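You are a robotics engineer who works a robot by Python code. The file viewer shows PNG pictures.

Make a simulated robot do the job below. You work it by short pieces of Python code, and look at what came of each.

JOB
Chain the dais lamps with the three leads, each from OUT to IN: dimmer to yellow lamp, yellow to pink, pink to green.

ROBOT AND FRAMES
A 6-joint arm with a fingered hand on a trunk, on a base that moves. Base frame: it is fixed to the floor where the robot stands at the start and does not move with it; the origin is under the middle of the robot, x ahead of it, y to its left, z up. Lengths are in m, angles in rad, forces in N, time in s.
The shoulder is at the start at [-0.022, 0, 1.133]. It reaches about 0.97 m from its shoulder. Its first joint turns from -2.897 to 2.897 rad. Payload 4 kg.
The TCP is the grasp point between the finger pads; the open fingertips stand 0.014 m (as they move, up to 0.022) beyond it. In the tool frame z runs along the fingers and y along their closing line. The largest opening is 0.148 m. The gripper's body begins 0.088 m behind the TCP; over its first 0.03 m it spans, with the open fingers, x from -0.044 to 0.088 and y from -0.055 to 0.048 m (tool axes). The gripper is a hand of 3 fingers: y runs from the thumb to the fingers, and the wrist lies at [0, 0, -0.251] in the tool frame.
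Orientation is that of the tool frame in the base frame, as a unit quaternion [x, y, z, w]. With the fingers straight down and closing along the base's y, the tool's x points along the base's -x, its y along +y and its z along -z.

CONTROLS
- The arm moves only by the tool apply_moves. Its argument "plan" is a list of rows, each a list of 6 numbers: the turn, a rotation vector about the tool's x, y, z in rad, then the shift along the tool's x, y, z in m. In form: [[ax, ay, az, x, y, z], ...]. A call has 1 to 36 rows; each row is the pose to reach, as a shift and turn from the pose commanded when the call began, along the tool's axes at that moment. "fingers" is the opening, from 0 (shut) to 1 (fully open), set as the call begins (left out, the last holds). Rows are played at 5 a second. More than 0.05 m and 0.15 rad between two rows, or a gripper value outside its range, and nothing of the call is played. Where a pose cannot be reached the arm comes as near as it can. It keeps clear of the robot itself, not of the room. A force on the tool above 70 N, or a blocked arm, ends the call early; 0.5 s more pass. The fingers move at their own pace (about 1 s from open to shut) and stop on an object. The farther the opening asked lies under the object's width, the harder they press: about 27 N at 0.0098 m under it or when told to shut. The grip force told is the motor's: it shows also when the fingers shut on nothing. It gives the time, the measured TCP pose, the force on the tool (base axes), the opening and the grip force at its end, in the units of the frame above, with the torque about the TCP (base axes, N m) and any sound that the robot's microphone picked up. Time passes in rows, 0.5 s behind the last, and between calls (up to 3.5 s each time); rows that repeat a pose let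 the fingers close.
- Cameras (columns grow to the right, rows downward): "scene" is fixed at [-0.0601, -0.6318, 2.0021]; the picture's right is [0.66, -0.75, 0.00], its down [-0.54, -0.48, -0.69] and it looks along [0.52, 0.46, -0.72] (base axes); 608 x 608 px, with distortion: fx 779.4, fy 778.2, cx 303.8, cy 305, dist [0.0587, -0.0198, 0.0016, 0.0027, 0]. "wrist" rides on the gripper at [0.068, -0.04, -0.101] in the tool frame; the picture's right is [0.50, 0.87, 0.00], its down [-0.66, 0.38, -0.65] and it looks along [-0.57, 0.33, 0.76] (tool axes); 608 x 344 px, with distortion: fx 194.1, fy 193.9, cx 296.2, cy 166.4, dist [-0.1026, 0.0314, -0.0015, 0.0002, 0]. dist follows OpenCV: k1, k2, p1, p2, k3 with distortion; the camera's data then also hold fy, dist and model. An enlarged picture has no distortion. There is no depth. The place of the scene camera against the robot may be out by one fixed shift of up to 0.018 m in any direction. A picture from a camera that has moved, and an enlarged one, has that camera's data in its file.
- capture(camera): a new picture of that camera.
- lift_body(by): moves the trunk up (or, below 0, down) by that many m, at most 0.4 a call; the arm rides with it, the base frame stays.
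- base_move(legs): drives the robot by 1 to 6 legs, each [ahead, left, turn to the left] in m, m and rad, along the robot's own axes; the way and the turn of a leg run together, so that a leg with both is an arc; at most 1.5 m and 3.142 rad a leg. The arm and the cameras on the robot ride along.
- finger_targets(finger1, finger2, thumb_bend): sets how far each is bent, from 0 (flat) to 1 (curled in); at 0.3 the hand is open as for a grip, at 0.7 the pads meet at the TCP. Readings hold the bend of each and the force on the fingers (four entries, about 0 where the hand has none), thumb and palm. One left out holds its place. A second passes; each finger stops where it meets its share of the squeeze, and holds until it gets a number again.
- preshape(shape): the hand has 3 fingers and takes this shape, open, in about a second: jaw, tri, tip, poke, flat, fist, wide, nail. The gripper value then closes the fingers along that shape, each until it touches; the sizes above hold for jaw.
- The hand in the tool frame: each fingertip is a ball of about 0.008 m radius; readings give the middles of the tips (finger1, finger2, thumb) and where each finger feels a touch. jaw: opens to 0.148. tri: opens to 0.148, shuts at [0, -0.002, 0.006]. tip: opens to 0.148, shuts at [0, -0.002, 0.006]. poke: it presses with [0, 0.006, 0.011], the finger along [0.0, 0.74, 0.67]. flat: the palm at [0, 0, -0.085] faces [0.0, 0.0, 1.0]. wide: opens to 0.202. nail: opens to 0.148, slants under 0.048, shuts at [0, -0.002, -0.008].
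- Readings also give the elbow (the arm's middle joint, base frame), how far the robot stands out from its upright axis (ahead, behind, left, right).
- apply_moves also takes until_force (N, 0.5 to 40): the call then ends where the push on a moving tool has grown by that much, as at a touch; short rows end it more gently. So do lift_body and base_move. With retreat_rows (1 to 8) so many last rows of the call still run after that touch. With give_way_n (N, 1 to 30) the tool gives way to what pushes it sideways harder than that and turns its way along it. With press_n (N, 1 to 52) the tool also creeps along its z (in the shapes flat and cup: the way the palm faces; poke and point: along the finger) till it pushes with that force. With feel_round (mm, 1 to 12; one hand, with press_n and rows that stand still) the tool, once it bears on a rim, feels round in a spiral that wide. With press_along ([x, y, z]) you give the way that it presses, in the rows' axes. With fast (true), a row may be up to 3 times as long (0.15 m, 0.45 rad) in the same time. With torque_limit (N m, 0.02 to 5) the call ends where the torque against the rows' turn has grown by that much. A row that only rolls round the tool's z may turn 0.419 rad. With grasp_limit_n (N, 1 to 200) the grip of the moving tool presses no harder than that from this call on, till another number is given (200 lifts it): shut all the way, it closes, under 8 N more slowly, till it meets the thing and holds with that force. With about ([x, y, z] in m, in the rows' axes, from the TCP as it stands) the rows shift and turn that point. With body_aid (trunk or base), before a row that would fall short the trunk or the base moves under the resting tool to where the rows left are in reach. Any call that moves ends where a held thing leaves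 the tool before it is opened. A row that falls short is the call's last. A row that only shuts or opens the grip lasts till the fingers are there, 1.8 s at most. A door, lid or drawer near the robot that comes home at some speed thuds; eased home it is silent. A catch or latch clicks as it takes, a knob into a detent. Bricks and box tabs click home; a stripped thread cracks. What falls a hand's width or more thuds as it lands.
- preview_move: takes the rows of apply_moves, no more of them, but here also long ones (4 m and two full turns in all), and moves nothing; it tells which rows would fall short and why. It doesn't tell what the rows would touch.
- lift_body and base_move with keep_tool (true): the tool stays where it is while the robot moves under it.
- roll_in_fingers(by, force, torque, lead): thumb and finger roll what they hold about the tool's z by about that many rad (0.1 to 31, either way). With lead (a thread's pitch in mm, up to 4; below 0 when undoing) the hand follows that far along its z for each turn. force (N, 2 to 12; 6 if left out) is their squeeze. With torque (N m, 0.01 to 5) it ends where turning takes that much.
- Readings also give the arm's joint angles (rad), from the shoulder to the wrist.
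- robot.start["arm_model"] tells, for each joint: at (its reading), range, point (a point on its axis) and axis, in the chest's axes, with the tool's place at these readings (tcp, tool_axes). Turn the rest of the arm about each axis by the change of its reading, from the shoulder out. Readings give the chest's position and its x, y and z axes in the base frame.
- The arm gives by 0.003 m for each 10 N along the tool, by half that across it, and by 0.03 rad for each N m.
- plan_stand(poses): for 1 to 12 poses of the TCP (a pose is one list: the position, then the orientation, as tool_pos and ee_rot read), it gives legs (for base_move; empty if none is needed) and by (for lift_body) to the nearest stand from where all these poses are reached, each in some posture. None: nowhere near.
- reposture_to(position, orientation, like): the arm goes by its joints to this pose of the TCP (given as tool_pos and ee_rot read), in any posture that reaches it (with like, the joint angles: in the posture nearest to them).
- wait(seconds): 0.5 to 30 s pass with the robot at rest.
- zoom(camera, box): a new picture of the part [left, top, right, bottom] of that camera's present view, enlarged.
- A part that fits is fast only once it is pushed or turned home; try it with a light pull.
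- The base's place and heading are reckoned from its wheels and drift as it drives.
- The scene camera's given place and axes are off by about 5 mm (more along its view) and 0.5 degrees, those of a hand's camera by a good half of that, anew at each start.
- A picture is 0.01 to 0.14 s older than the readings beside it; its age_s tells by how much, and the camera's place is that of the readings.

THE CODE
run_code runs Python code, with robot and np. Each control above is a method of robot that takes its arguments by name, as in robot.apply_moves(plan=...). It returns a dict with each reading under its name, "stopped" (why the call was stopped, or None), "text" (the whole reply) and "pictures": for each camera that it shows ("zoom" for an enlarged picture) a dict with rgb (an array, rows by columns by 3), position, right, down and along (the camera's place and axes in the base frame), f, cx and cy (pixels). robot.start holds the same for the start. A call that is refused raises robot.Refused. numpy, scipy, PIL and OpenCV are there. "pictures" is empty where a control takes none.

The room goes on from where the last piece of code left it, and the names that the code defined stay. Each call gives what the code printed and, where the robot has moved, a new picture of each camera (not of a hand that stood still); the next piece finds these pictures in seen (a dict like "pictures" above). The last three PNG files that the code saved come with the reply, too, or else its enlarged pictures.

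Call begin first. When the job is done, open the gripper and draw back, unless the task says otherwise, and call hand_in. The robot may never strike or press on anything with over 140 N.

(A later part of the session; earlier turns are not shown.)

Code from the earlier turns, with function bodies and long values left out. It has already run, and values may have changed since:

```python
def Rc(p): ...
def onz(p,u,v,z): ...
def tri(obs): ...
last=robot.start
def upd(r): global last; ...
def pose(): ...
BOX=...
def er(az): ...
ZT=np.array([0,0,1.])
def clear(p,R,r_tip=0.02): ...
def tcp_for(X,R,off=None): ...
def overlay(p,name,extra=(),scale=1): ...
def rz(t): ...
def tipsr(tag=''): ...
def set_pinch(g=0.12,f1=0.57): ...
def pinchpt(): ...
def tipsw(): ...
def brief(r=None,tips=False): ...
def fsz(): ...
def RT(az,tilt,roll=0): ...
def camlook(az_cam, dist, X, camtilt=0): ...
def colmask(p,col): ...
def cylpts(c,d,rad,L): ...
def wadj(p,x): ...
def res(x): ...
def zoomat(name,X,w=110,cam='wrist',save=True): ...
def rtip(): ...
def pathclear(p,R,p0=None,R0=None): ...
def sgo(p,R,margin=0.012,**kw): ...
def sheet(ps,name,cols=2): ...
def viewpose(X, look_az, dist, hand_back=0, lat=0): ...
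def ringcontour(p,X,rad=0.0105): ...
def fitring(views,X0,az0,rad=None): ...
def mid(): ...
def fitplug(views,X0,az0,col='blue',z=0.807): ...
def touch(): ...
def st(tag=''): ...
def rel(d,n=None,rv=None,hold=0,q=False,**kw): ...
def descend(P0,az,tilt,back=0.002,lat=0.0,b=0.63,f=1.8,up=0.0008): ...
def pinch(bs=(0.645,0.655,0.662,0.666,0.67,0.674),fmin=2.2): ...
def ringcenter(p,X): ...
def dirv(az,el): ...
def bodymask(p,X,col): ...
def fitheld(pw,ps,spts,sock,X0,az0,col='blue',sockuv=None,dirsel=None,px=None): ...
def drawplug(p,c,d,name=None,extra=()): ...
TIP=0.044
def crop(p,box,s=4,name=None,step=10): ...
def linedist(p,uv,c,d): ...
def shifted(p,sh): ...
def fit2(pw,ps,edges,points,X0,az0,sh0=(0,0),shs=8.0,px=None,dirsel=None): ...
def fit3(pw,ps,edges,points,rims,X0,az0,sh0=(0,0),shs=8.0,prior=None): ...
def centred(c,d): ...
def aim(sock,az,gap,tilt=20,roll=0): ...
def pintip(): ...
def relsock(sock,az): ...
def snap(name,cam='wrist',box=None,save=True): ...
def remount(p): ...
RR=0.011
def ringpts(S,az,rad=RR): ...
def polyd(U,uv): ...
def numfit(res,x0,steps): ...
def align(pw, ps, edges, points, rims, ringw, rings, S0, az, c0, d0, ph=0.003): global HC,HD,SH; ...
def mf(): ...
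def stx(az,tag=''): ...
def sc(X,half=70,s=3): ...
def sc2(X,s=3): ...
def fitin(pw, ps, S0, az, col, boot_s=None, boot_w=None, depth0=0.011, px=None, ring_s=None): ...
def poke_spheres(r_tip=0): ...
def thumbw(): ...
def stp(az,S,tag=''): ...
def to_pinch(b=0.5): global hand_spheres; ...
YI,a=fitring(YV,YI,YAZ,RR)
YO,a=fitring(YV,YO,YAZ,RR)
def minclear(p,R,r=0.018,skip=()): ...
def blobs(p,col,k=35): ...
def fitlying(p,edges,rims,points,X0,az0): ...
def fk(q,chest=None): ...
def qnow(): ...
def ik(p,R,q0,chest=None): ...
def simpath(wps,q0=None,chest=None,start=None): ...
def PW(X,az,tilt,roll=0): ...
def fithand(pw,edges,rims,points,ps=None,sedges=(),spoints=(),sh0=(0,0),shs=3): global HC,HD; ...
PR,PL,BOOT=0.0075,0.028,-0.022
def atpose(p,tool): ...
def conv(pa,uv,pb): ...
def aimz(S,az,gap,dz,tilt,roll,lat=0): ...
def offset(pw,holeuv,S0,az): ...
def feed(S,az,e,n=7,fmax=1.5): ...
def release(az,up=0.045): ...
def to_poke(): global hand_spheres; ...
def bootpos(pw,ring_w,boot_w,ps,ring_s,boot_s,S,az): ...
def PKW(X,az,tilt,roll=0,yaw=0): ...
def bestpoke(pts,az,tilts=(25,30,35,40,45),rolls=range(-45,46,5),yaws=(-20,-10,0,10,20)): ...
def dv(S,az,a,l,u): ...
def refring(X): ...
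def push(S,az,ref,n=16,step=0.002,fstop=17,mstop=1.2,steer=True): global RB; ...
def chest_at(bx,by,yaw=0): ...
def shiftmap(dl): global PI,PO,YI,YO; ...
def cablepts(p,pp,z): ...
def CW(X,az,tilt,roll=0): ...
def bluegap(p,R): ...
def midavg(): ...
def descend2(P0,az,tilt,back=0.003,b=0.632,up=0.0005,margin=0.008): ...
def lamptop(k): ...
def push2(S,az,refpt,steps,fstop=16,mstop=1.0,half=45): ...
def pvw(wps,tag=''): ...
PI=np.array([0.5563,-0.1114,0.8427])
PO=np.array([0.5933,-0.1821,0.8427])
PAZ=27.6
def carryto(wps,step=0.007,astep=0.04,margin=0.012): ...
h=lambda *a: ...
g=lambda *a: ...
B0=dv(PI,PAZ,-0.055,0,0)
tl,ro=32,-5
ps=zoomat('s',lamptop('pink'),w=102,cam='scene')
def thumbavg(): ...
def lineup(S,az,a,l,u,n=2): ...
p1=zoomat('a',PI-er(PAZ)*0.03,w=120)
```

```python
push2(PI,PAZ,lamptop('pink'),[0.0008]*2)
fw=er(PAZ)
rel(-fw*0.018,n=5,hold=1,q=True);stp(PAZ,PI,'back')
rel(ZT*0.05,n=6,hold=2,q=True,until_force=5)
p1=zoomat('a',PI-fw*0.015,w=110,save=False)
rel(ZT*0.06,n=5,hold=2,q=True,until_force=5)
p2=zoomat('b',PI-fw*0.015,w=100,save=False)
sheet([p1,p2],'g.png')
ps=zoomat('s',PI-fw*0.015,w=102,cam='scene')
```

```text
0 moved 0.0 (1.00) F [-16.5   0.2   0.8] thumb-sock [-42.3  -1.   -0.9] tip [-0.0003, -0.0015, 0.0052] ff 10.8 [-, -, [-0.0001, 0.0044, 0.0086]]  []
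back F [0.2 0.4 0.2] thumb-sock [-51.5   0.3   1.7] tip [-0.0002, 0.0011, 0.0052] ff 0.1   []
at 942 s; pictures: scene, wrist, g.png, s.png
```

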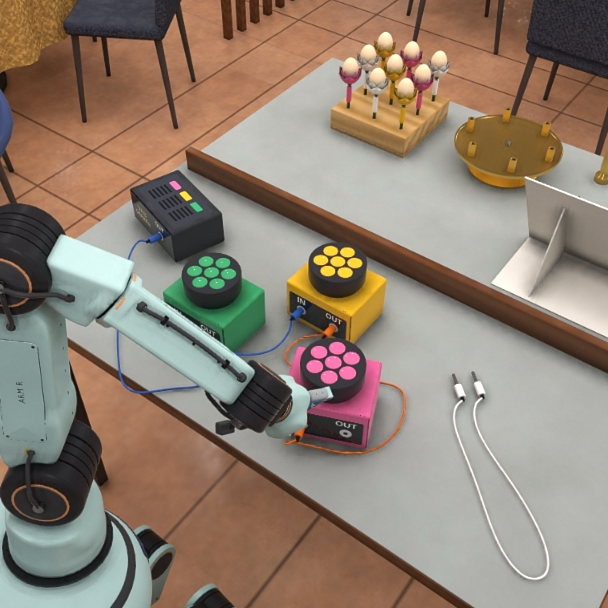

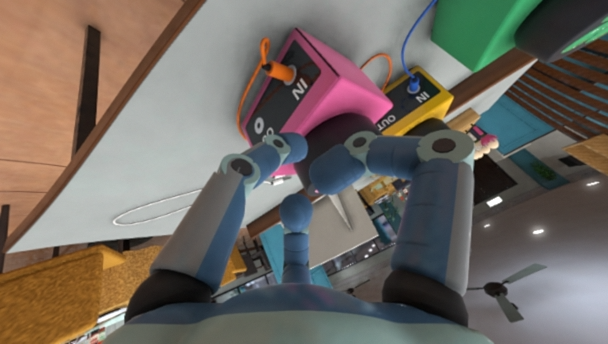

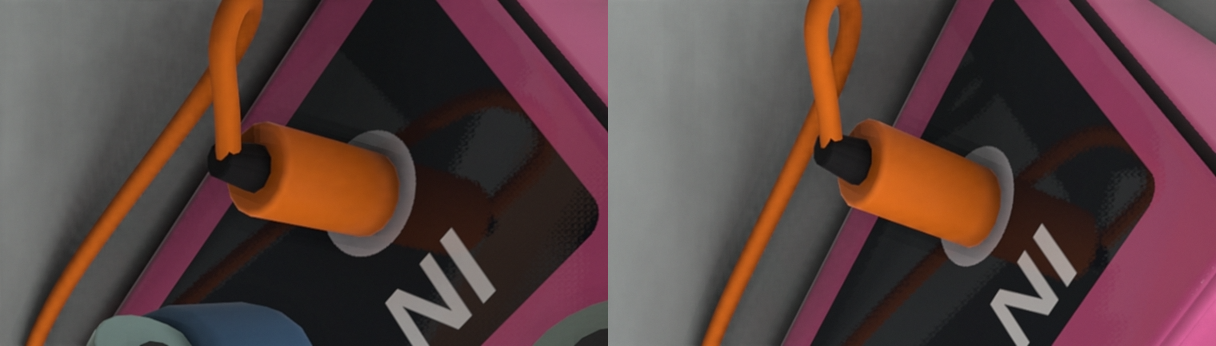

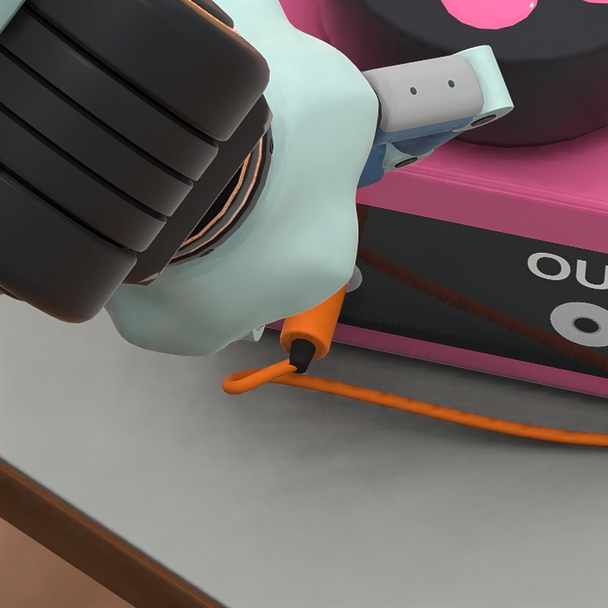

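```python
p,R=PW([0.56,-0.16,1.03],20,12);t,R0=pose()
sgo(t+ZT*0.04,R0,step=0.02);sgo(p,R,step=0.025,hold=1)
to_pinch()
W1=np.array([0.843,-0.270,0.8075]);W2=np.array([0.874,-0.295,0.8075])
for bx,by in[(0.18,-0.22),(0.18,-0.15),(0.2,-0.12)]:
    ch=chest_at(bx,by);print('base',bx,by);dl=np.array([bx-0.208,by-0.03,0])
    st0=(pose()[0]+dl,pose()[1])
    simpath([PW(W2+ZT*0.065,48,17),PW(W2,48,17),PW(W1,48,17),PW([0.62,-0.30,0.86],35,17),PW(dv(PO,PAZ,-0.066,0,0),PAZ,17),PW(dv(PO,PAZ,-0.066,0,0),PAZ,30)],chest=ch,start=st0)
```

```text
pinch shape [0.5, 0.5, 1.0] [(0.0444, 0.0063), (0.0444, 0.0057), (-0.029, -0.0376)] [0.1, 0.0, 0.0, 0.1, 0.1, 0.0] w 0.0443 gf 0.0
base 0.18 -0.22
[ 0.867 -0.302  0.876] q [ 0.22  0.87  0.73  0.32  1.21 -1.14] min|q5| 0.98 err 0.000 margin 0.70 j3 clear (1, None)
[ 0.867 -0.302  0.811] q [ 0.21  0.93  0.8   0.34  1.09 -1.18] min|q5| 1.09 err 0.000 margin 0.77 j3 clear (0.0025, 'table', 'f1', np.float64(1.0))
[ 0.836 -0.277  0.811] q [ 0.19  0.8   1.08  0.36  0.95 -1.2 ] min|q5| 0.95 err 0.000 margin 1.04 j3 clear (0.0025, 'table', 'f1', np.float64(0.08))
[ 0.612 -0.306  0.863] q [ 0.33  0.2   2.04  0.55  0.6  -1.37] min|q5| 0.60 err 0.000 margin 0.52 j3 clear (0.0069, 'table', 'f2', np.float64(0.08))
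[ 0.526 -0.217  0.846] q [ 0.12  0.01  2.41  0.6   0.34 -1.14] min|q5| 0.34 err 0.000 margin 0.16 j3 clear (0.0237, 'pink', 'f1', np.float64(0.17))
[ 0.526 -0.217  0.844] q [ 0.23  0.01  2.55  1.64  0.37 -2.26] min|q5| 0.30 err 0.000 margin 0.02 j3 clear (0.0379, 'table', 'f1', np.float64(0.08))
base 0.18 -0.15
[ 0.867 -0.302  0.876] q [ 0.32  1.    0.49  0.34  1.36 -1.2 ] min|q5| 1.01 err 0.000 margin 0.45 j3 clear (1, None)
[ 0.867 -0.302  0.811] q [ 0.31  1.03  0.6   0.35  1.21 -1.25] min|q5| 1.21 err 0.000 margin 0.57 j3 clear (0.0025, 'table', 'f1', np.float64(1.0))
[ 0.836 -0.277  0.811] q [ 0.29  0.85  0.96  0.38  1.03 -1.3 ] min|q5| 1.03 err 0.000 margin 0.93 j3 clear (0.0025, 'table', 'f1', np.float64(0.08))
[ 0.612 -0.306  0.863] q [ 0.49  0.26  1.95  0.57  0.69 -1.51] min|q5| 0.69 err 0.000 margin 0.61 j3 clear (0.0069, 'table', 'f2', np.float64(0.08))
[ 0.526 -0.217  0.846] q [ 0.34  0.05  2.36  0.71  0.43 -1.44] min|q5| 0.43 err 0.000 margin 0.21 j3 clear (0.0237, 'pink', 'f1', np.float64(0.17))
[ 0.526 -0.217  0.844] q [ 0.47  0.06  2.48  1.43  0.5  -2.24] min|q5| 0.44 err 0.000 margin 0.08 j3 clear (0.0379, 'table', 'f1', np.float64(0.08))
base 0.2 -0.12
[ 0.867 -0.302  0.876] q [ 0.37  0.93  0.63  0.36  1.3  -1.28] min|q5| 1.01 err 0.000 margin 0.60 j3 clear (1, None)
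[ 0.867 -0.302  0.811] q [ 0.36  0.98  0.72  0.37  1.17 -1.32] min|q5| 1.17 err 0.000 margin 0.68 j3 clear (0.0025, 'table', 'f1', np.float64(1.0))
[ 0.836 -0.277  0.811] q [ 0.35  0.82  1.04  0.4   1.02 -1.37] min|q5| 1.02 err 0.000 margin 0.99 j5 clear (0.0025, 'table', 'f1', np.float64(0.08))
[ 0.612 -0.306  0.863] q [ 0.57  0.26  1.96  0.59  0.72 -1.61] min|q5| 0.72 err 0.000 margin 0.60 j3 clear (0.0069, 'table', 'f2', np.float64(0.08))
[ 0.526 -0.217  0.846] q [ 0.45  0.04  2.38  0.77  0.47 -1.6 ] min|q5| 0.47 err 0.000 margin 0.18 j3 clear (0.0237, 'pink', 'f1', np.float64(0.17))
[ 0.526 -0.217  0.844] q [ 0.59  0.07  2.49  1.37  0.57 -2.3 ] min|q5| 0.49 err 0.000 margin 0.08 j3 clear (0.0379, 'table', 'f1', np.float64(0.08))
at 950 s; pictures: scene, wrist
```

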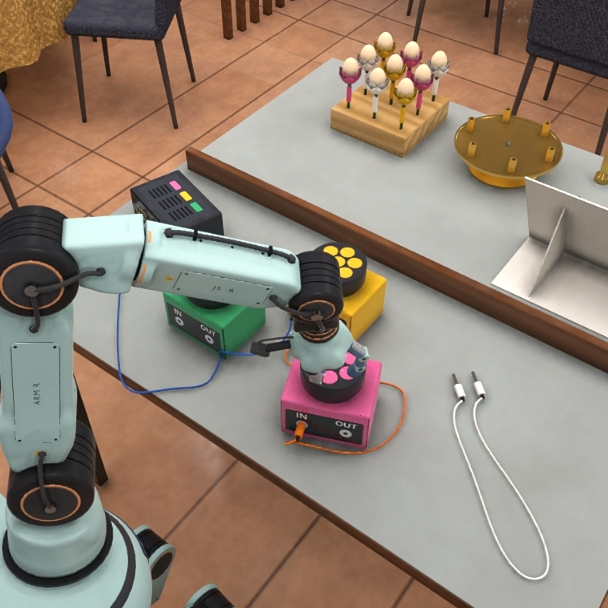

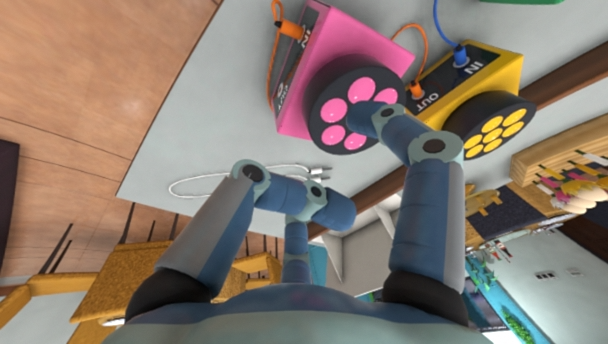

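```python
B=BOX['green'];gc=np.r_[B['c'],0.8427]-er(5)*0.001;GI=gc+er(95)*0.04;GO=gc-er(95)*0.04;GAZ=5.0;print(GI,GO)
GM=(GI+GO)/2+er(95)*0.02
for la,dist,hb in[(5,0.26,10),(5,0.245,20),(-20,0.26,12),(-35,0.25,15),(25,0.26,8),(30,0.26,3)]:
    p,R=viewpose(GM,la,dist,hb);w=[PW([0.6,0.0,1.04],0,5),(np.r_[p[:2],1.04],R),(p,R)];pvw(w,(la,dist,hb,p.round(3),minclear(p,R,0.045)));simpath(w)
```

```text
[0.5809 0.2413 0.8427] [0.5879 0.1616 0.8427]
(5, 0.26, 10, array([0.532, 0.217, 0.972]), (0.0193, 'green', 'f2')) 7 every row is in reach
[0.591 0.    1.045] q [ 0.1  -0.13  1.86  0.03  1.14 -0.11] min|q5| 1.07 err 0.000 margin 0.71 j3 clear (1, None)
[0.532 0.217 1.04 ] q [-0.61 -0.19  1.98 -0.23  1.05 -0.44] min|q5| 1.05 err 0.000 margin 0.59 j3 clear (1, None)
[0.532 0.217 0.972] q [-0.59 -0.12  2.11 -0.25  0.85 -0.41] min|q5| 0.85 err 0.000 margin 0.46 j3 clear (0.0196, 'green', 'f2', np.float64(1.0))
(5, 0.245, 20, array([0.521, 0.216, 0.95 ]), (0.022, 'green', 'f2')) 7 every row is in reach
[0.591 0.    1.045] q [ 0.1  -0.13  1.86  0.03  1.14 -0.11] min|q5| 1.07 err 0.000 margin 0.71 j3 clear (1, None)
[0.521 0.216 1.04 ] q [-0.7  -0.3   2.13 -0.41  0.9  -0.24] min|q5| 0.90 err 0.000 margin 0.44 j3 clear (1, None)
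[0.521 0.216 0.95 ] q [-0.66 -0.18  2.3  -0.52  0.63 -0.11] min|q5| 0.63 err 0.000 margin 0.27 j3 clear (0.0225, 'green', 'f2', np.float64(1.0))
(-20, 0.26, 12, array([0.531, 0.241, 0.97 ]), (0.0223, 'green', 'f2')) 6 every row is in reach
[0.591 0.    1.045] q [ 0.1  -0.13  1.86  0.03  1.14 -0.11] min|q5| 1.07 err 0.000 margin 0.71 j3 clear (1, None)
[0.531 0.241 1.04 ] q [-0.73 -0.12  1.93 -0.35  1.11  0.16] min|q5| 1.09 err 0.000 margin 0.64 j3 clear (1, None)
[0.531 0.241 0.97 ] q [-0.71 -0.06  2.06 -0.39  0.92  0.22] min|q5| 0.92 err 0.000 margin 0.51 j3 clear (0.0226, 'green', 'f2', np.float64(1.0))
(-35, 0.25, 15, array([0.537, 0.254, 0.959]), (0.017, 'green', 'f2')) 6 every row is in reach
[0.591 0.    1.045] q [ 0.1  -0.13  1.86  0.03  1.14 -0.11] min|q5| 1.07 err 0.000 margin 0.71 j3 clear (1, None)
[0.537 0.254 1.04 ] q [-0.79 -0.06  1.87 -0.43  1.18  0.51] min|q5| 1.10 err 0.000 margin 0.70 j3 clear (1, None)
[0.537 0.254 0.959] q [-0.76  0.02  2.01 -0.48  0.96  0.59] min|q5| 0.96 err 0.000 margin 0.55 j3 clear (0.0174, 'green', 'f2', np.float64(1.0))
(25, 0.26, 8, array([0.54 , 0.202, 0.974]), (0.0168, 'green', 'f2')) 8 every row is in reach
[0.591 0.    1.045] q [ 0.1  -0.13  1.86  0.03  1.14 -0.11] min|q5| 1.07 err 0.000 margin 0.71 j3 clear (1, None)
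[0.54  0.202 1.04 ] q [-0.51 -0.18  1.96 -0.12  1.06 -0.94] min|q5| 1.06 err 0.000 margin 0.61 j3 clear (1, None)
[0.54  0.202 0.974] q [-0.49 -0.12  2.09 -0.13  0.86 -0.93] min|q5| 0.86 err 0.000 margin 0.48 j3 clear (0.017, 'green', 'f2', np.float64(1.0))
(30, 0.26, 3, array([0.552, 0.204, 0.977]), (0.0132, 'green', 'f2')) 9 every row is in reach
[0.591 0.    1.045] q [ 0.1  -0.13  1.86  0.03  1.14 -0.11] min|q5| 1.07 err 0.000 margin 0.71 j3 clear (1, None)
[0.552 0.204 1.04 ] q [-0.49 -0.1   1.85 -0.1   1.16 -1.05] min|q5| 1.13 err 0.000 margin 0.72 j3 clear (1, None)
[0.552 0.204 0.977] q [-0.47 -0.04  1.97 -0.1   0.99 -1.05] min|q5| 0.99 err 0.000 margin 0.59 j3 clear (0.0133, 'green', 'f2', np.float64(1.0))
at 950 s; pictures: scene, wrist
```

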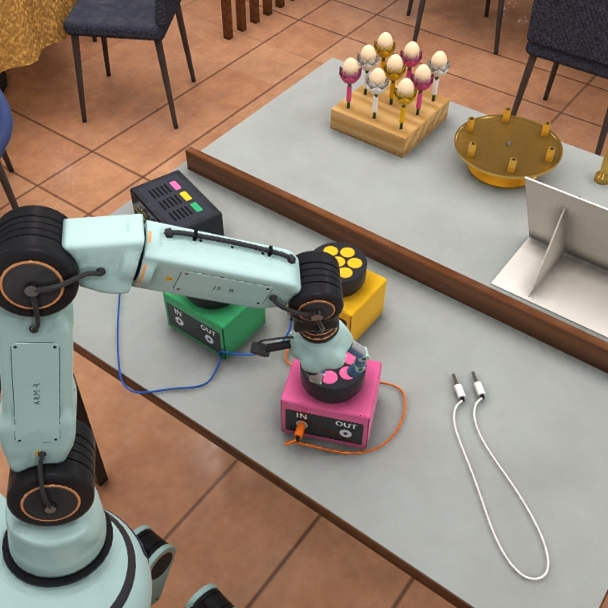

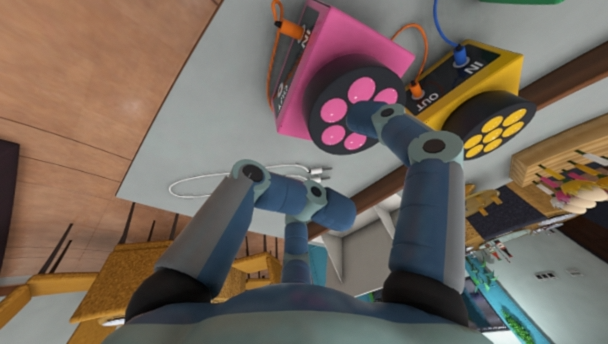

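```python
GV={'I':[],'O':[]};ims=[]
sgo(*PW([0.6,0.0,1.04],0,5),step=0.03)
for i,(la,dist,hb) in enumerate([(25,0.27,10),(3,0.25,20),(-25,0.26,14)]):
    p,R=viewpose(GM,la,dist,hb)
    if i==0: sgo(np.r_[p[:2],1.04],R,step=0.03,astep=0.1)
    sgo(p,R,step=0.02,astep=0.08,hold=3)
    for k,S in(('I',GI),('O',GO)):
        q=zoomat('v',S,w=100,save=False);GV[k].append(q);ims.append(q)
sheet(ims,'g.png')
a,aa=fitring(GV['I'],GI,GAZ,RR);b,bb=fitring(GV['O'],GO,GAZ,RR)
for k,S in(('I',GI),('O',GO)):
    X,e=tri([(p,*ringcenter(p,S)) for p in GV[k]]);print(k,X,np.round(e,4))
d=a-b;print(np.linalg.norm(d),np.rad2deg(np.arctan2(d[1],d[0]))-90)
```

```text
ring [0.5822 0.2391 0.8417 4.4705 0.0105] rms mm 0.392
ring [0.5887 0.1591 0.8416 4.1991 0.0105] rms mm 0.371
I [0.5823 0.2391 0.842 ] [0.0002 0.0002 0.0004]
O [0.5888 0.159  0.8417] [0.0003 0.     0.0003]
0.08028334121176761 4.6069276735432965
at 961 s; pictures: scene, wrist, g.png
```

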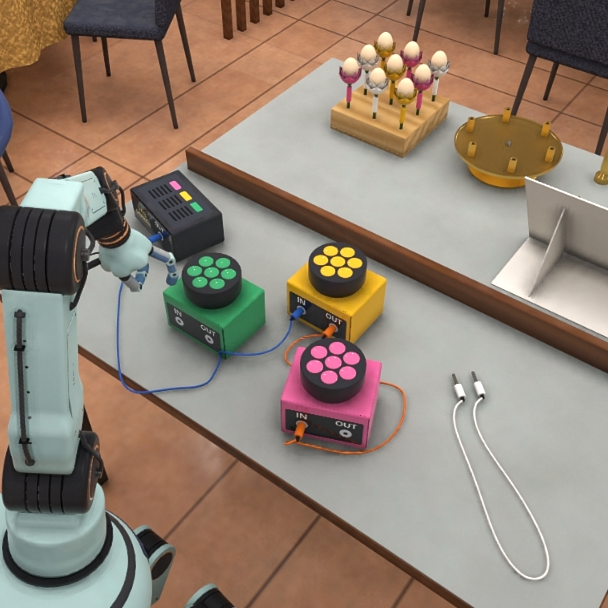

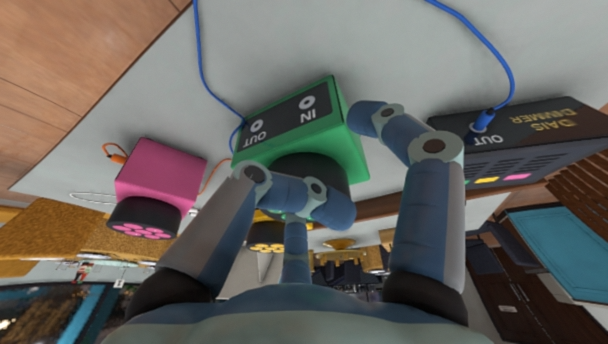

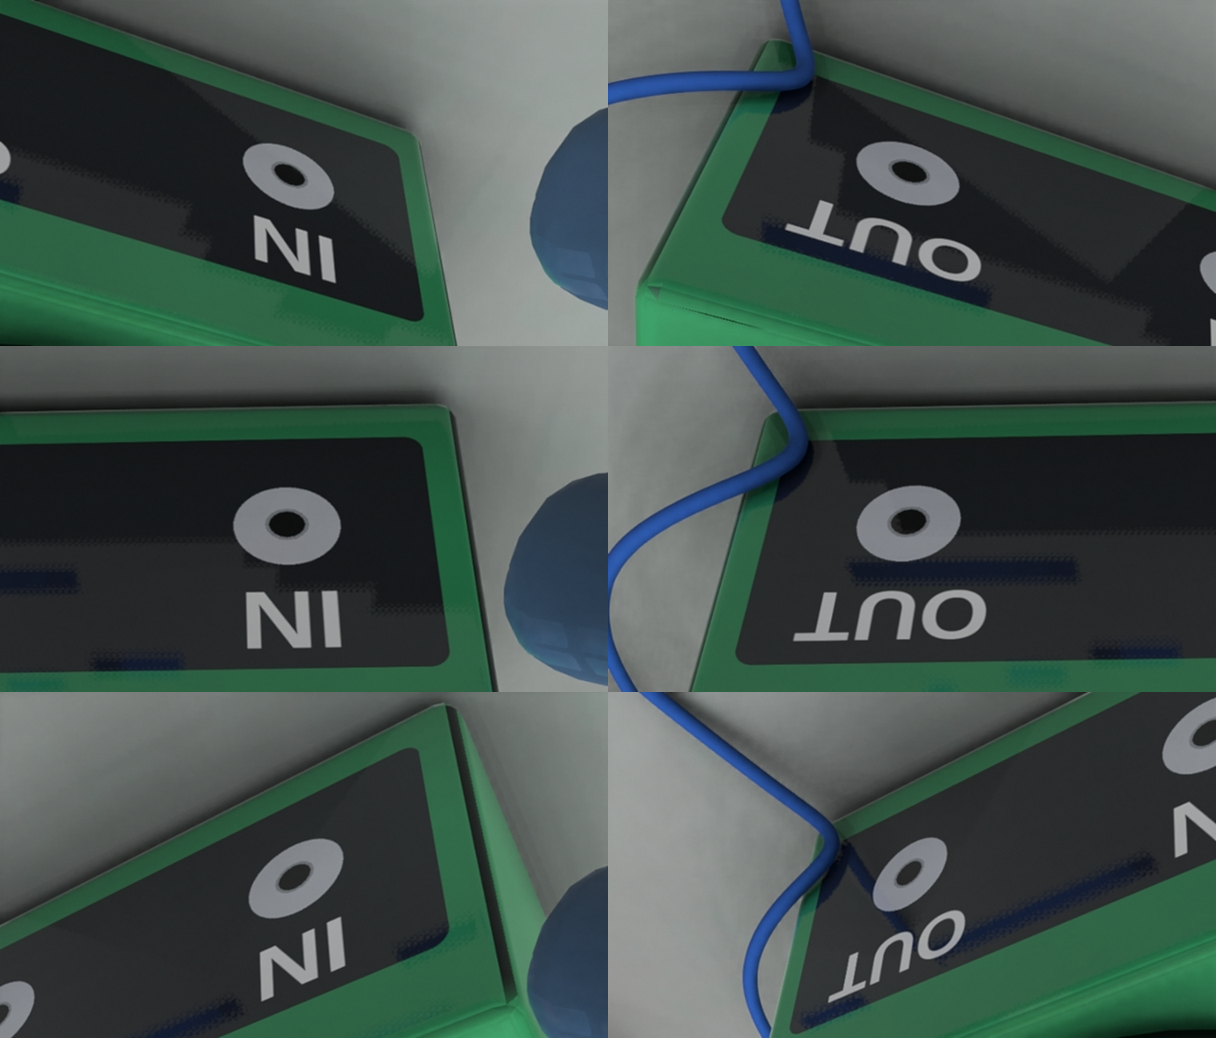

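```python
GI=np.array([0.5822,0.2391,0.8422]);GO=np.array([0.5887,0.1591,0.8422]);GAZ=4.5
BOX['green']['c']=list(((GI+GO)/2+er(GAZ)*0.001)[:2]);BOX['green']['az']=GAZ
def shiftmap(dl):
    global YI,YO,PI,PO,GI,GO,W1,W2
    dl=np.r_[dl[:2],0];YI=YI+dl;YO=YO+dl;PI=PI+dl;PO=PO+dl;GI=GI+dl;GO=GO+dl;W1=W1+dl;W2=W2+dl
    for B in BOX.values(): B['c']=list(np.array(B['c'])+dl[:2])
t,R=pose();sgo(np.r_[t[:2],1.04],R,step=0.025);sgo(*PW([0.6,-0.05,1.04],0,8),step=0.03,hold=1)
r=upd(robot.base_move(legs=[[-0.008,-0.11,0]]));print(r['text'][:900])
vs=[]
for i,(la,dist,hb) in enumerate([(12,0.27,10),(40,0.26,14)]):
    p,R=viewpose(PO,la,dist,hb)
    if i==0: sgo(np.r_[p[:2],1.03],R,step=0.03,astep=0.1)
    sgo(p,R,step=0.02,astep=0.08,hold=3);vs.append(zoomat('v',PO,w=100,save=False))
sheet(vs,'g.png')
for p in vs: print(onz(p,*ringcenter(p,PO),0.8427)-PO)
X,e=tri([(p,*ringcenter(p,PO)) for p in vs]);print(X-PO,e)
```

```text
time: 966.6
tool_pos: [0.5818, -0.1578, 1.0428]
ee_rot: [0.705, 0.706, 0.049, 0.047]
force: [0.1, 0.1, -0.4]
ft_torque: [-0.02, -0.01, 0.04]
width: 0.0439
finger_force: 0.0
shape: fingers
bend: [0.5, 0.5, 1.0]
finger forces: [0.0, 0.0, 0.1, 0.0, 0.1, 0.1]
fingertips: [[0.0384, 0.0223, 0.0063], [-0.0386, 0.0219, 0.0057], [0.0, 0.029, -0.0376]]
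joint angles: [0.257, -0.138, 0.0, 1.88, 0.094, 1.08, -0.283]
elbow: [0.2261, -0.07, 1.3751]
trunk travel left (down, up): [-0.155, 0.162]
robot x, y, heading: [0.199, -0.0753, 0.001]
stands out: [0.422, 0.315, 0.352, 0.26]
chest position: [0.1322, -0.0747, 1.0116]
chest axes: [[0.9809, 0.0035, -0.1942], [-0.0036, 1.0, 0.0001], [0.1942, 0.0006, 0.981]]
[ 0.0003 -0.0002  0.    ]
[0.     0.0006 0.    ]
[-0.0012 -0.0004  0.0021] [5.138161597368296e-05, 5.138161597353285e-05]
at 973 s; pictures: scene, wrist, g.png
```

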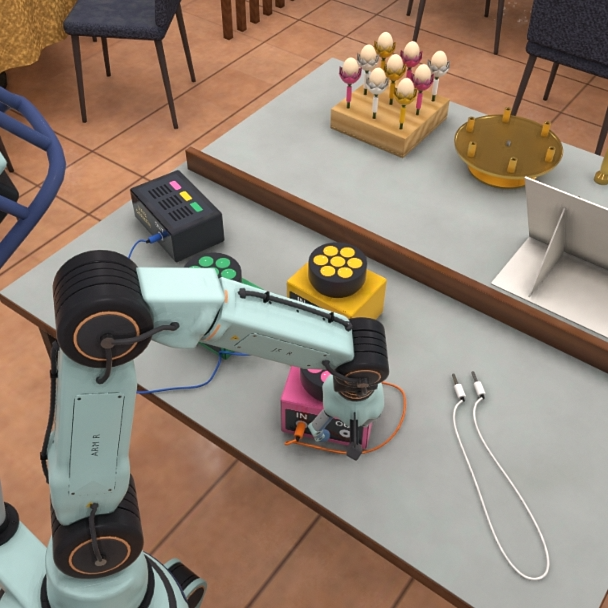

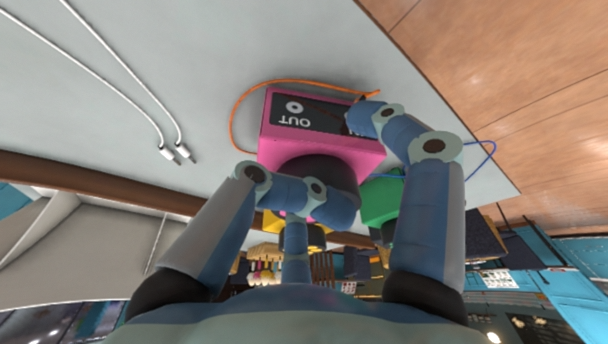

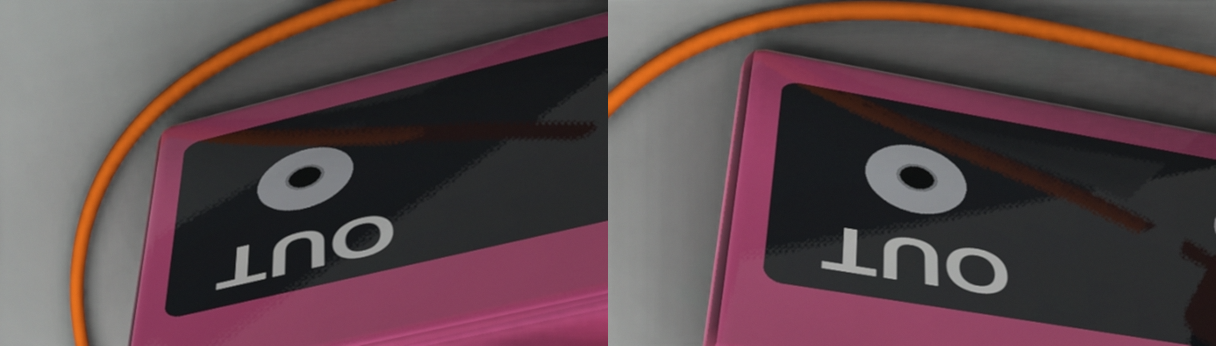

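```python
t,R=pose();sgo(t+ZT*0.03,R,step=0.02)
w=[PW([0.66,-0.3,0.99],48,12),PW(W1+ZT*0.11,48,17),PW(W1+ZT*0.065,48,17)];simpath(w)
for p,R in w: sgo(p,R,step=0.025,astep=0.1,hold=1)
upd(robot.wait(seconds=0.5))
p1=zoomat('a',W1,w=110,save=False);crop(drawplug(p1,W1,er(48)),(0,0,608,344),2,'a.png')
p2=zoomat('b',W2,w=110,save=False);crop(drawplug(p2,W2,er(48)),(0,0,608,344),2,'b.png')
```

```text
[ 0.654 -0.307  0.994] q [ 0.6   0.28  1.49  0.34  1.2  -1.54] min|q5| 1.04 err 0.000 margin 0.81 j5 clear (1, None)
[ 0.836 -0.277  0.921] q [ 0.42  0.79  0.79  0.37  1.3  -1.33] min|q5| 1.19 err 0.000 margin 0.70 j5 clear (1, None)
[ 0.836 -0.277  0.876] q [ 0.41  0.81  0.87  0.38  1.21 -1.36] min|q5| 1.21 err 0.000 margin 0.80 j5 clear (1, None)
at 980 s; pictures: scene, wrist, a.png, b.png
```

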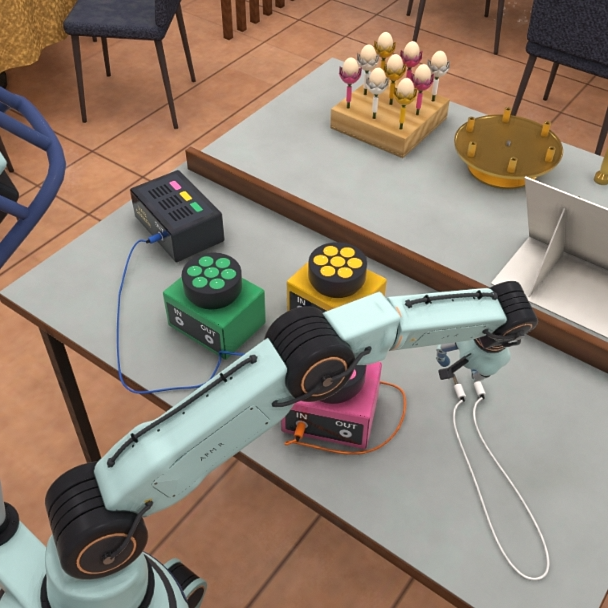

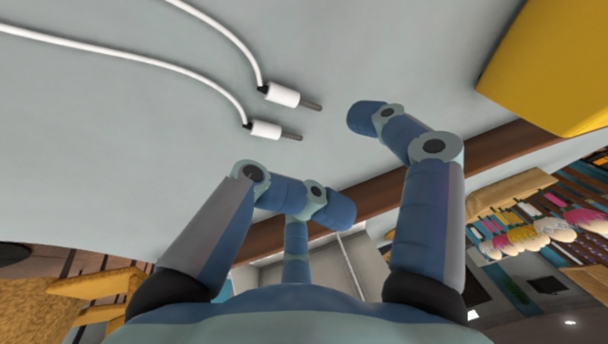

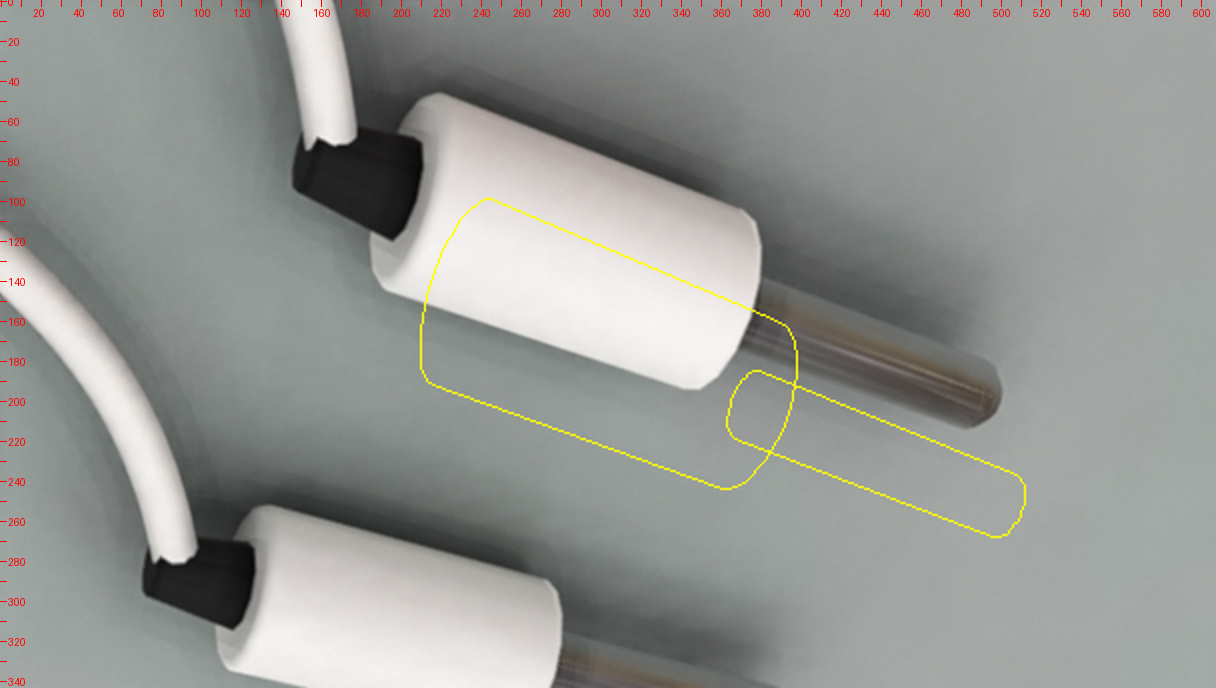

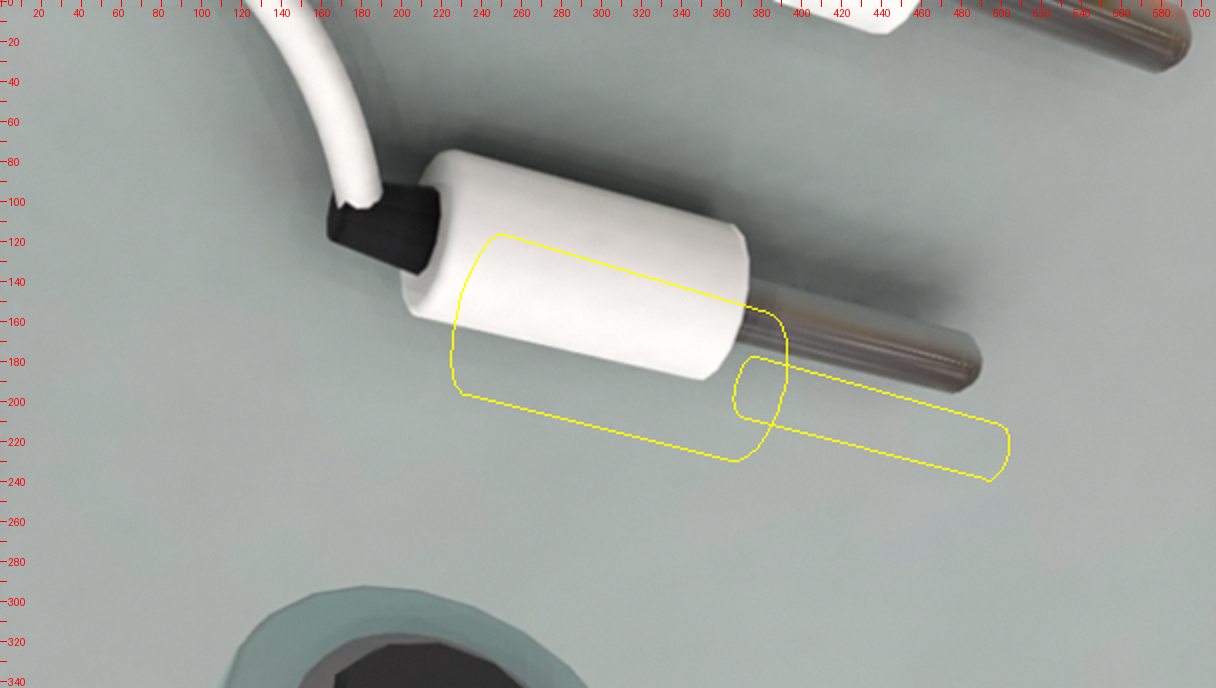

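```python
ed=[(h(460,100),PR),(h(730,205),PR),(h(400,295),PR),(h(675,386),PR),(h(750,354),.003),(h(950,424),.003),(h(960,347),.003)]
ri=[(-PL/2,h(370,250)),(-PL/2,h(375,278)),(-PL/2,h(410,112)),(PL/2,h(761,250)),(PL/2,h(754,308)),(PL/2,h(725,366))]
po=[(TIP,h(998,400)),(BOOT,h(306,168))]
W1,A1,el=fitlying(p1,ed,ri,po,W1,48)
ed=[(h(475,154),PR),(h(720,221),PR),(h(430,320),PR),(h(690,378),PR),(h(750,345),.003),(h(940,390),.003),(h(950,328),.003)]
ri=[(-PL/2,h(401,280)),(-PL/2,h(405,303)),(-PL/2,h(428,168)),(PL/2,h(749,265)),(PL/2,h(744,312)),(PL/2,h(722,362))]
po=[(TIP,h(981,368)),(BOOT,h(336,216))]
W2,A2,el=fitlying(p2,ed,ri,po,W2,48)
sheet([drawplug(p1,W1,er(A1)),drawplug(p2,W2,er(A2))],'g.png');print((W2-W1)@er(A1),(W2-W1)@er(A1+90))
```

```text
[ 0.8329 -0.2712  0.8072 51.1593  0.0042] [ 0.6  0.  -0.5  0.1  0.5  1.2  1.3  0.3  0.7  0.6  0.8  0.6  0.9 -0.1  0.2  0.1 -1.8 -0.6]
[ 0.8629 -0.2959  0.8074 51.021   0.4106] [ 0.4 -0.2 -0.2 -0.4  0.5  0.6  0.7  0.2  0.6  0.7  0.5  0.5  0.8 -0.1 -0.   0.2 -1.  -0.4]
-0.0004183608813526528 -0.03884474494634375
at 980 s; pictures: g.png
```

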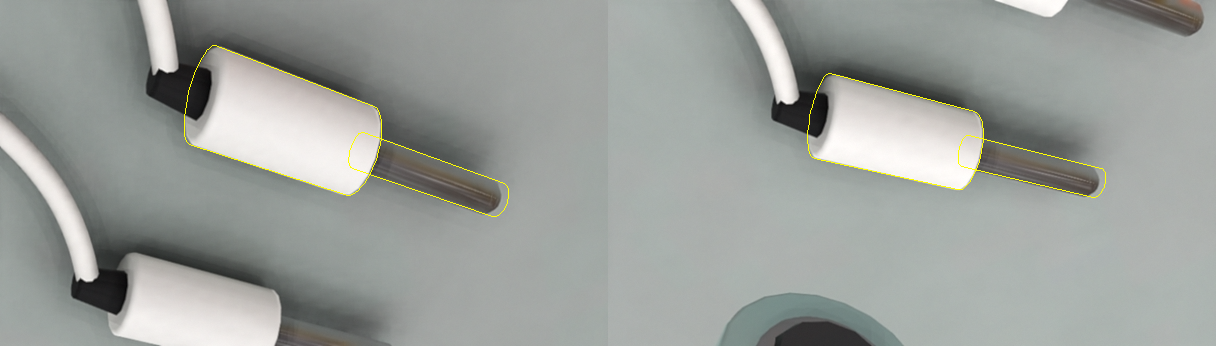

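```python
W1[2]=0.8075
sgo(*PW(W1+ZT*0.05,A1,17),step=0.02)
descend2(W1,A1,17,b=0.641)
print(midavg()-W1)
p2=zoomat('a',W1,w=120)
ps=zoomat('s',W1,w=102,cam='scene')
```

```text
err [ 0.001  -0.0018  0.    ]
low t 985.7 z 0.8143 F [0.5, 0.1, -0.7] tips [[0.0174, 0.0103, 0.0054], [-0.0174, 0.0103, 0.0059]] ff [0.0, 0.0, 0.0]  
0.645 t 986.7 z 0.8143 F [-0.5, -0.5, -0.7] tips [[0.0174, 0.0103, 0.0054], [-0.0174, 0.0103, 0.0059]] ff [0.1, 0.0, 0.1]  
0.652 t 987.6 z 0.8143 F [0.7, 0.7, 0.6] tips [[0.0155, 0.0092, 0.0061], [-0.0146, 0.0087, 0.0055]] ff [0.1, 0.0, 0.1]  
  STOP: stopped in row 9: the force on the tool changed by as much as was asked; the commanded pos
touch t 989.9 z 0.8137 F [0.4, 0.3, 1.0] tips [[0.0155, 0.0092, 0.0061], [-0.0142, 0.008, 0.0047]] ff [0.1, 0.2, 0.0]  stopped in row 9: the force on the tool changed by as much a
up t 990.6 z 0.814 F [0.7, -0.1, -0.2] tips [[0.0155, 0.0092, 0.0061], [-0.0146, 0.0067, 0.005]] ff [0.1, 0.0, 0.0]  
[[ 0.8193 -0.2625  0.8109]
 [ 0.8412 -0.2833  0.8111]] G [ 0.831  -0.2736  0.8075]
[-0.0022 -0.0014  0.0039]
at 991 s; pictures: scene, wrist, a.png, s.png
```

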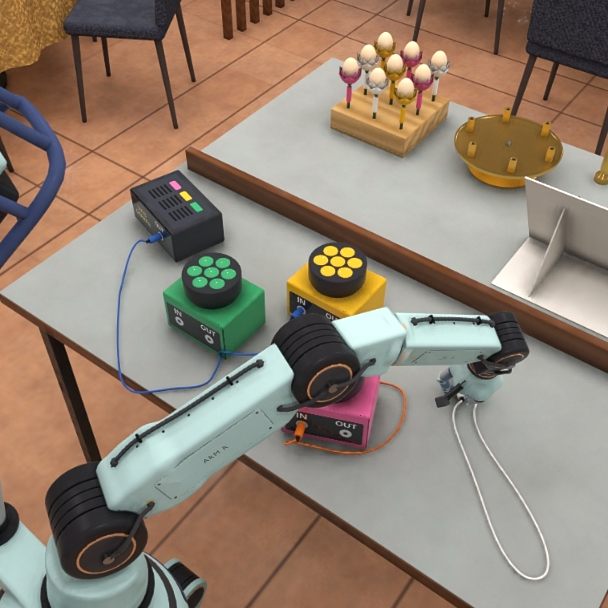

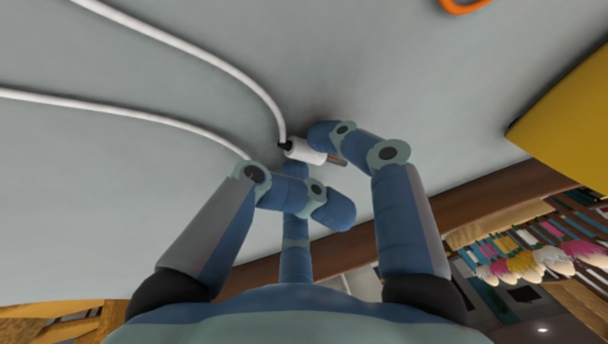

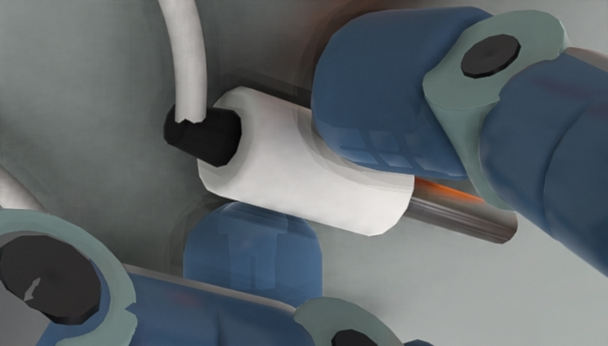

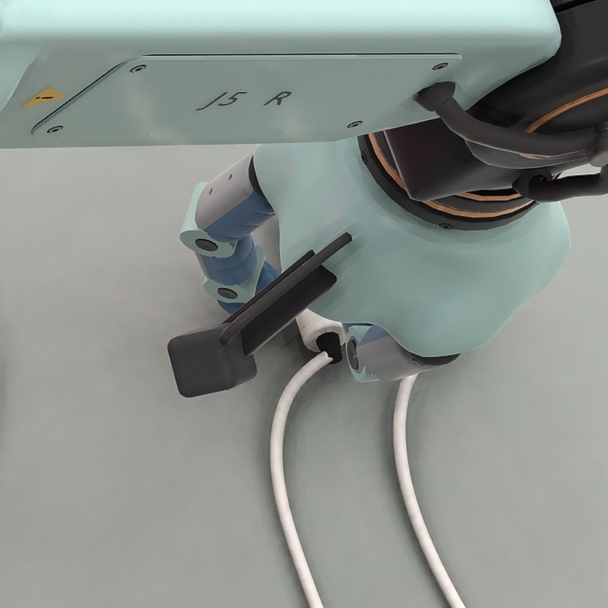

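```python
pinch(bs=(0.659,0.663,0.667,0.670),fmin=1.2)
if min(last['finger forces'][:2])>0.8:
    rel(ZT*0.01,n=5,hold=1,q=True);st('10')
if min(last['finger forces'][:2])>0.8:
    rel(ZT*0.03,n=8,hold=3,q=True);st('40')
p1=zoomat('a',mid(),w=120)
```

```text
0.659 t 991.6 z 0.814 F [-0.7, -0.2, -0.1] tips [[0.0155, 0.0092, 0.0061], [-0.0146, 0.0067, 0.005]] ff [0.0, 0.0, 0.0]  
0.663 t 992.8 z 0.8143 F [0.3, 0.7, 0.1] tips [[0.0131, 0.007, 0.0058], [-0.013, 0.0073, 0.006]] ff [2.7, 2.3, 0.0] [[0.0072, 0.0065, 0.0066], [-0.0075, 0.0076, 0.008], -] 
10 t 994.3 z 0.8226 F [-0.3, 0.2, -0.7] tips [[0.0131, 0.007, 0.0058], [-0.013, 0.0073, 0.006]] ff [2.3, 2.2, 0.0] [[0.0071, 0.0058, 0.0073], [-0.007, 0.0074, 0.0081], -] 
40 t 996.7 z 0.8537 F [-0.7, -0.2, 0.8] tips [[0.0131, 0.007, 0.0058], [-0.013, 0.0073, 0.006]] ff [2.3, 2.2, 0.0] [[0.0065, 0.0056, 0.007], [-0.0073, 0.0065, 0.0071], -]
at 997 s; pictures: scene, wrist, a.png
```

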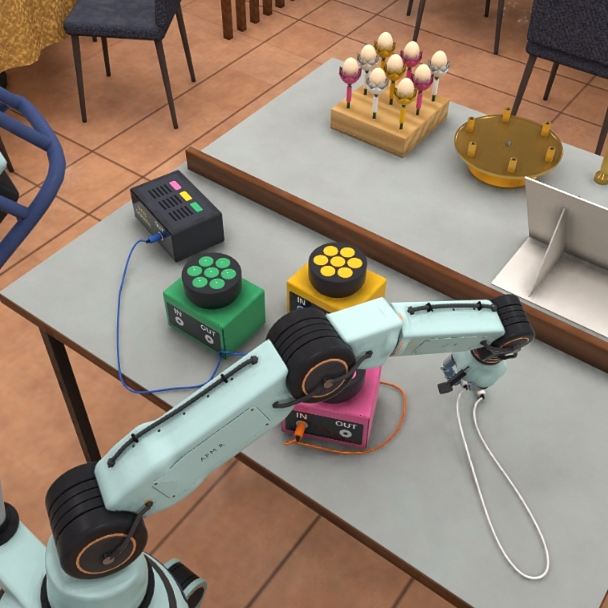

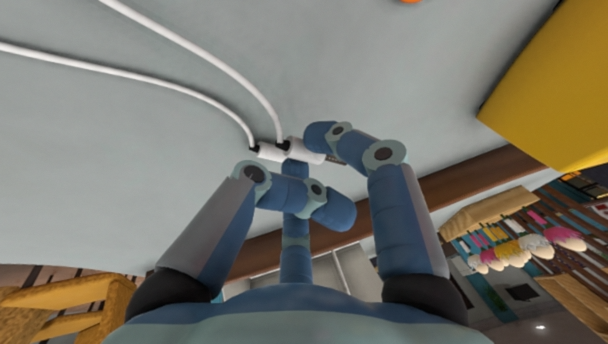

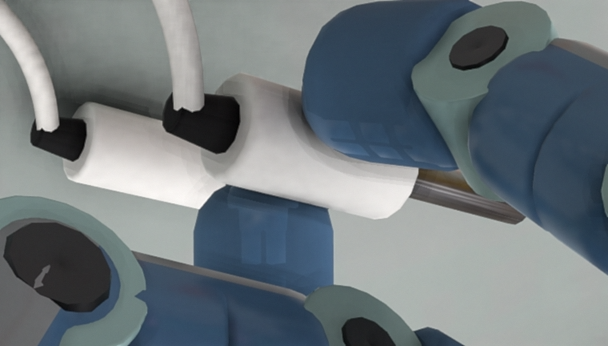

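```python
carry=[PW([0.78,-0.29,0.875],48,17),PW([0.70,-0.315,0.885],42,17),PW([0.62,-0.315,0.88],35,17),PW([0.555,-0.27,0.865],30,17)]
simpath(carry)
carryto(carry[:2])
p1=zoomat('a',mid(),w=120)
```

```text
[ 0.773 -0.297  0.878] q [ 0.49  0.64  1.2   0.43  1.08 -1.5 ] min|q5| 1.08 err 0.000 margin 0.92 j5 clear (1, None)
[ 0.693 -0.322  0.888] q [ 0.59  0.47  1.52  0.49  0.97 -1.58] min|q5| 0.97 err 0.000 margin 1.04 j5 clear (1, None)
[ 0.612 -0.321  0.883] q [ 0.68  0.31  1.83  0.56  0.84 -1.65] min|q5| 0.84 err 0.000 margin 0.73 j3 clear (1, None)
[ 0.546 -0.275  0.868] q [ 0.68  0.15  2.14  0.66  0.68 -1.7 ] min|q5| 0.68 err 0.000 margin 0.42 j3 clear (1, None)
[ 0.773 -0.297  0.878] [2.3, 2.2] [-0.4, -0.1, 0.6] [[0.0076, 0.0056, 0.0064], [-0.0073, 0.0071, 0.0076], -]
[ 0.693 -0.322  0.888] [2.2, 2.0] [0.6, 0.2, 0.5] [[0.0072, 0.0071, 0.0071], [-0.0072, 0.0076, 0.0084], -]
at 1002 s; pictures: scene, wrist, a.png
```

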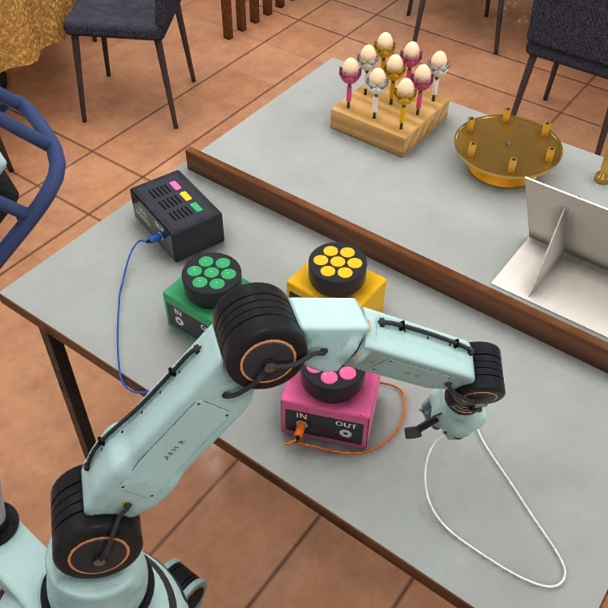

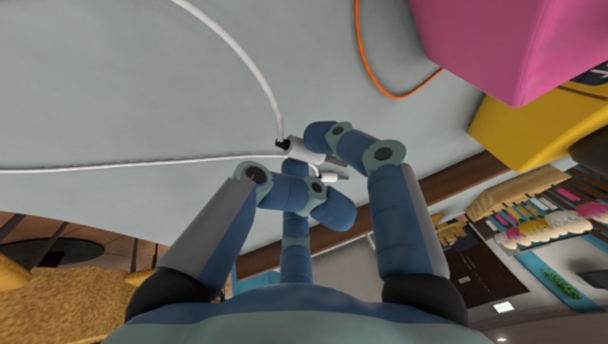

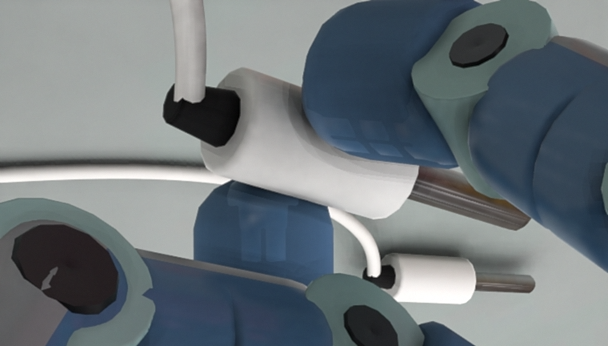

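```python
w=[PW([0.62,-0.315,0.88],25,15),PW([0.545,-0.265,0.86],-28,10)]
simpath(w)
carryto(w)
upd(robot.wait(seconds=0.6))
p1=zoomat('a',mid()+er(-28)*0.012,w=120,save=False);crop(p1,(0,0,608,344),2,'a.png')
ps=zoomat('s',mid()+er(-28)*0.015,w=102,cam='scene',save=False);crop(ps,(154,154,454,454),3,'s.png')
```

```text
[ 0.611 -0.319  0.884] q [ 0.65  0.28  1.86  0.51  0.78 -1.42] min|q5| 0.78 err 0.000 margin 0.70 j3 clear (1, None)
[ 0.537 -0.261  0.864] q [ 0.49  0.08  2.22  0.19  0.5  -0.14] min|q5| 0.50 err 0.000 margin 0.35 j3 clear (0.0297, 'pink', 'f1', np.float64(0.75))
[ 0.611 -0.319  0.884] [2.2, 2.0] [0.0, -0.1, -0.2] [[0.0067, 0.0061, 0.0079], [-0.0067, 0.007, 0.0082], -]
[ 0.537 -0.261  0.864] [2.0, 2.0] [0.0, 0.3, -0.2] [[0.0069, 0.0068, 0.0078], [-0.0067, 0.007, 0.0084], -]
at 1011 s; pictures: scene, wrist, a.png, s.png
```

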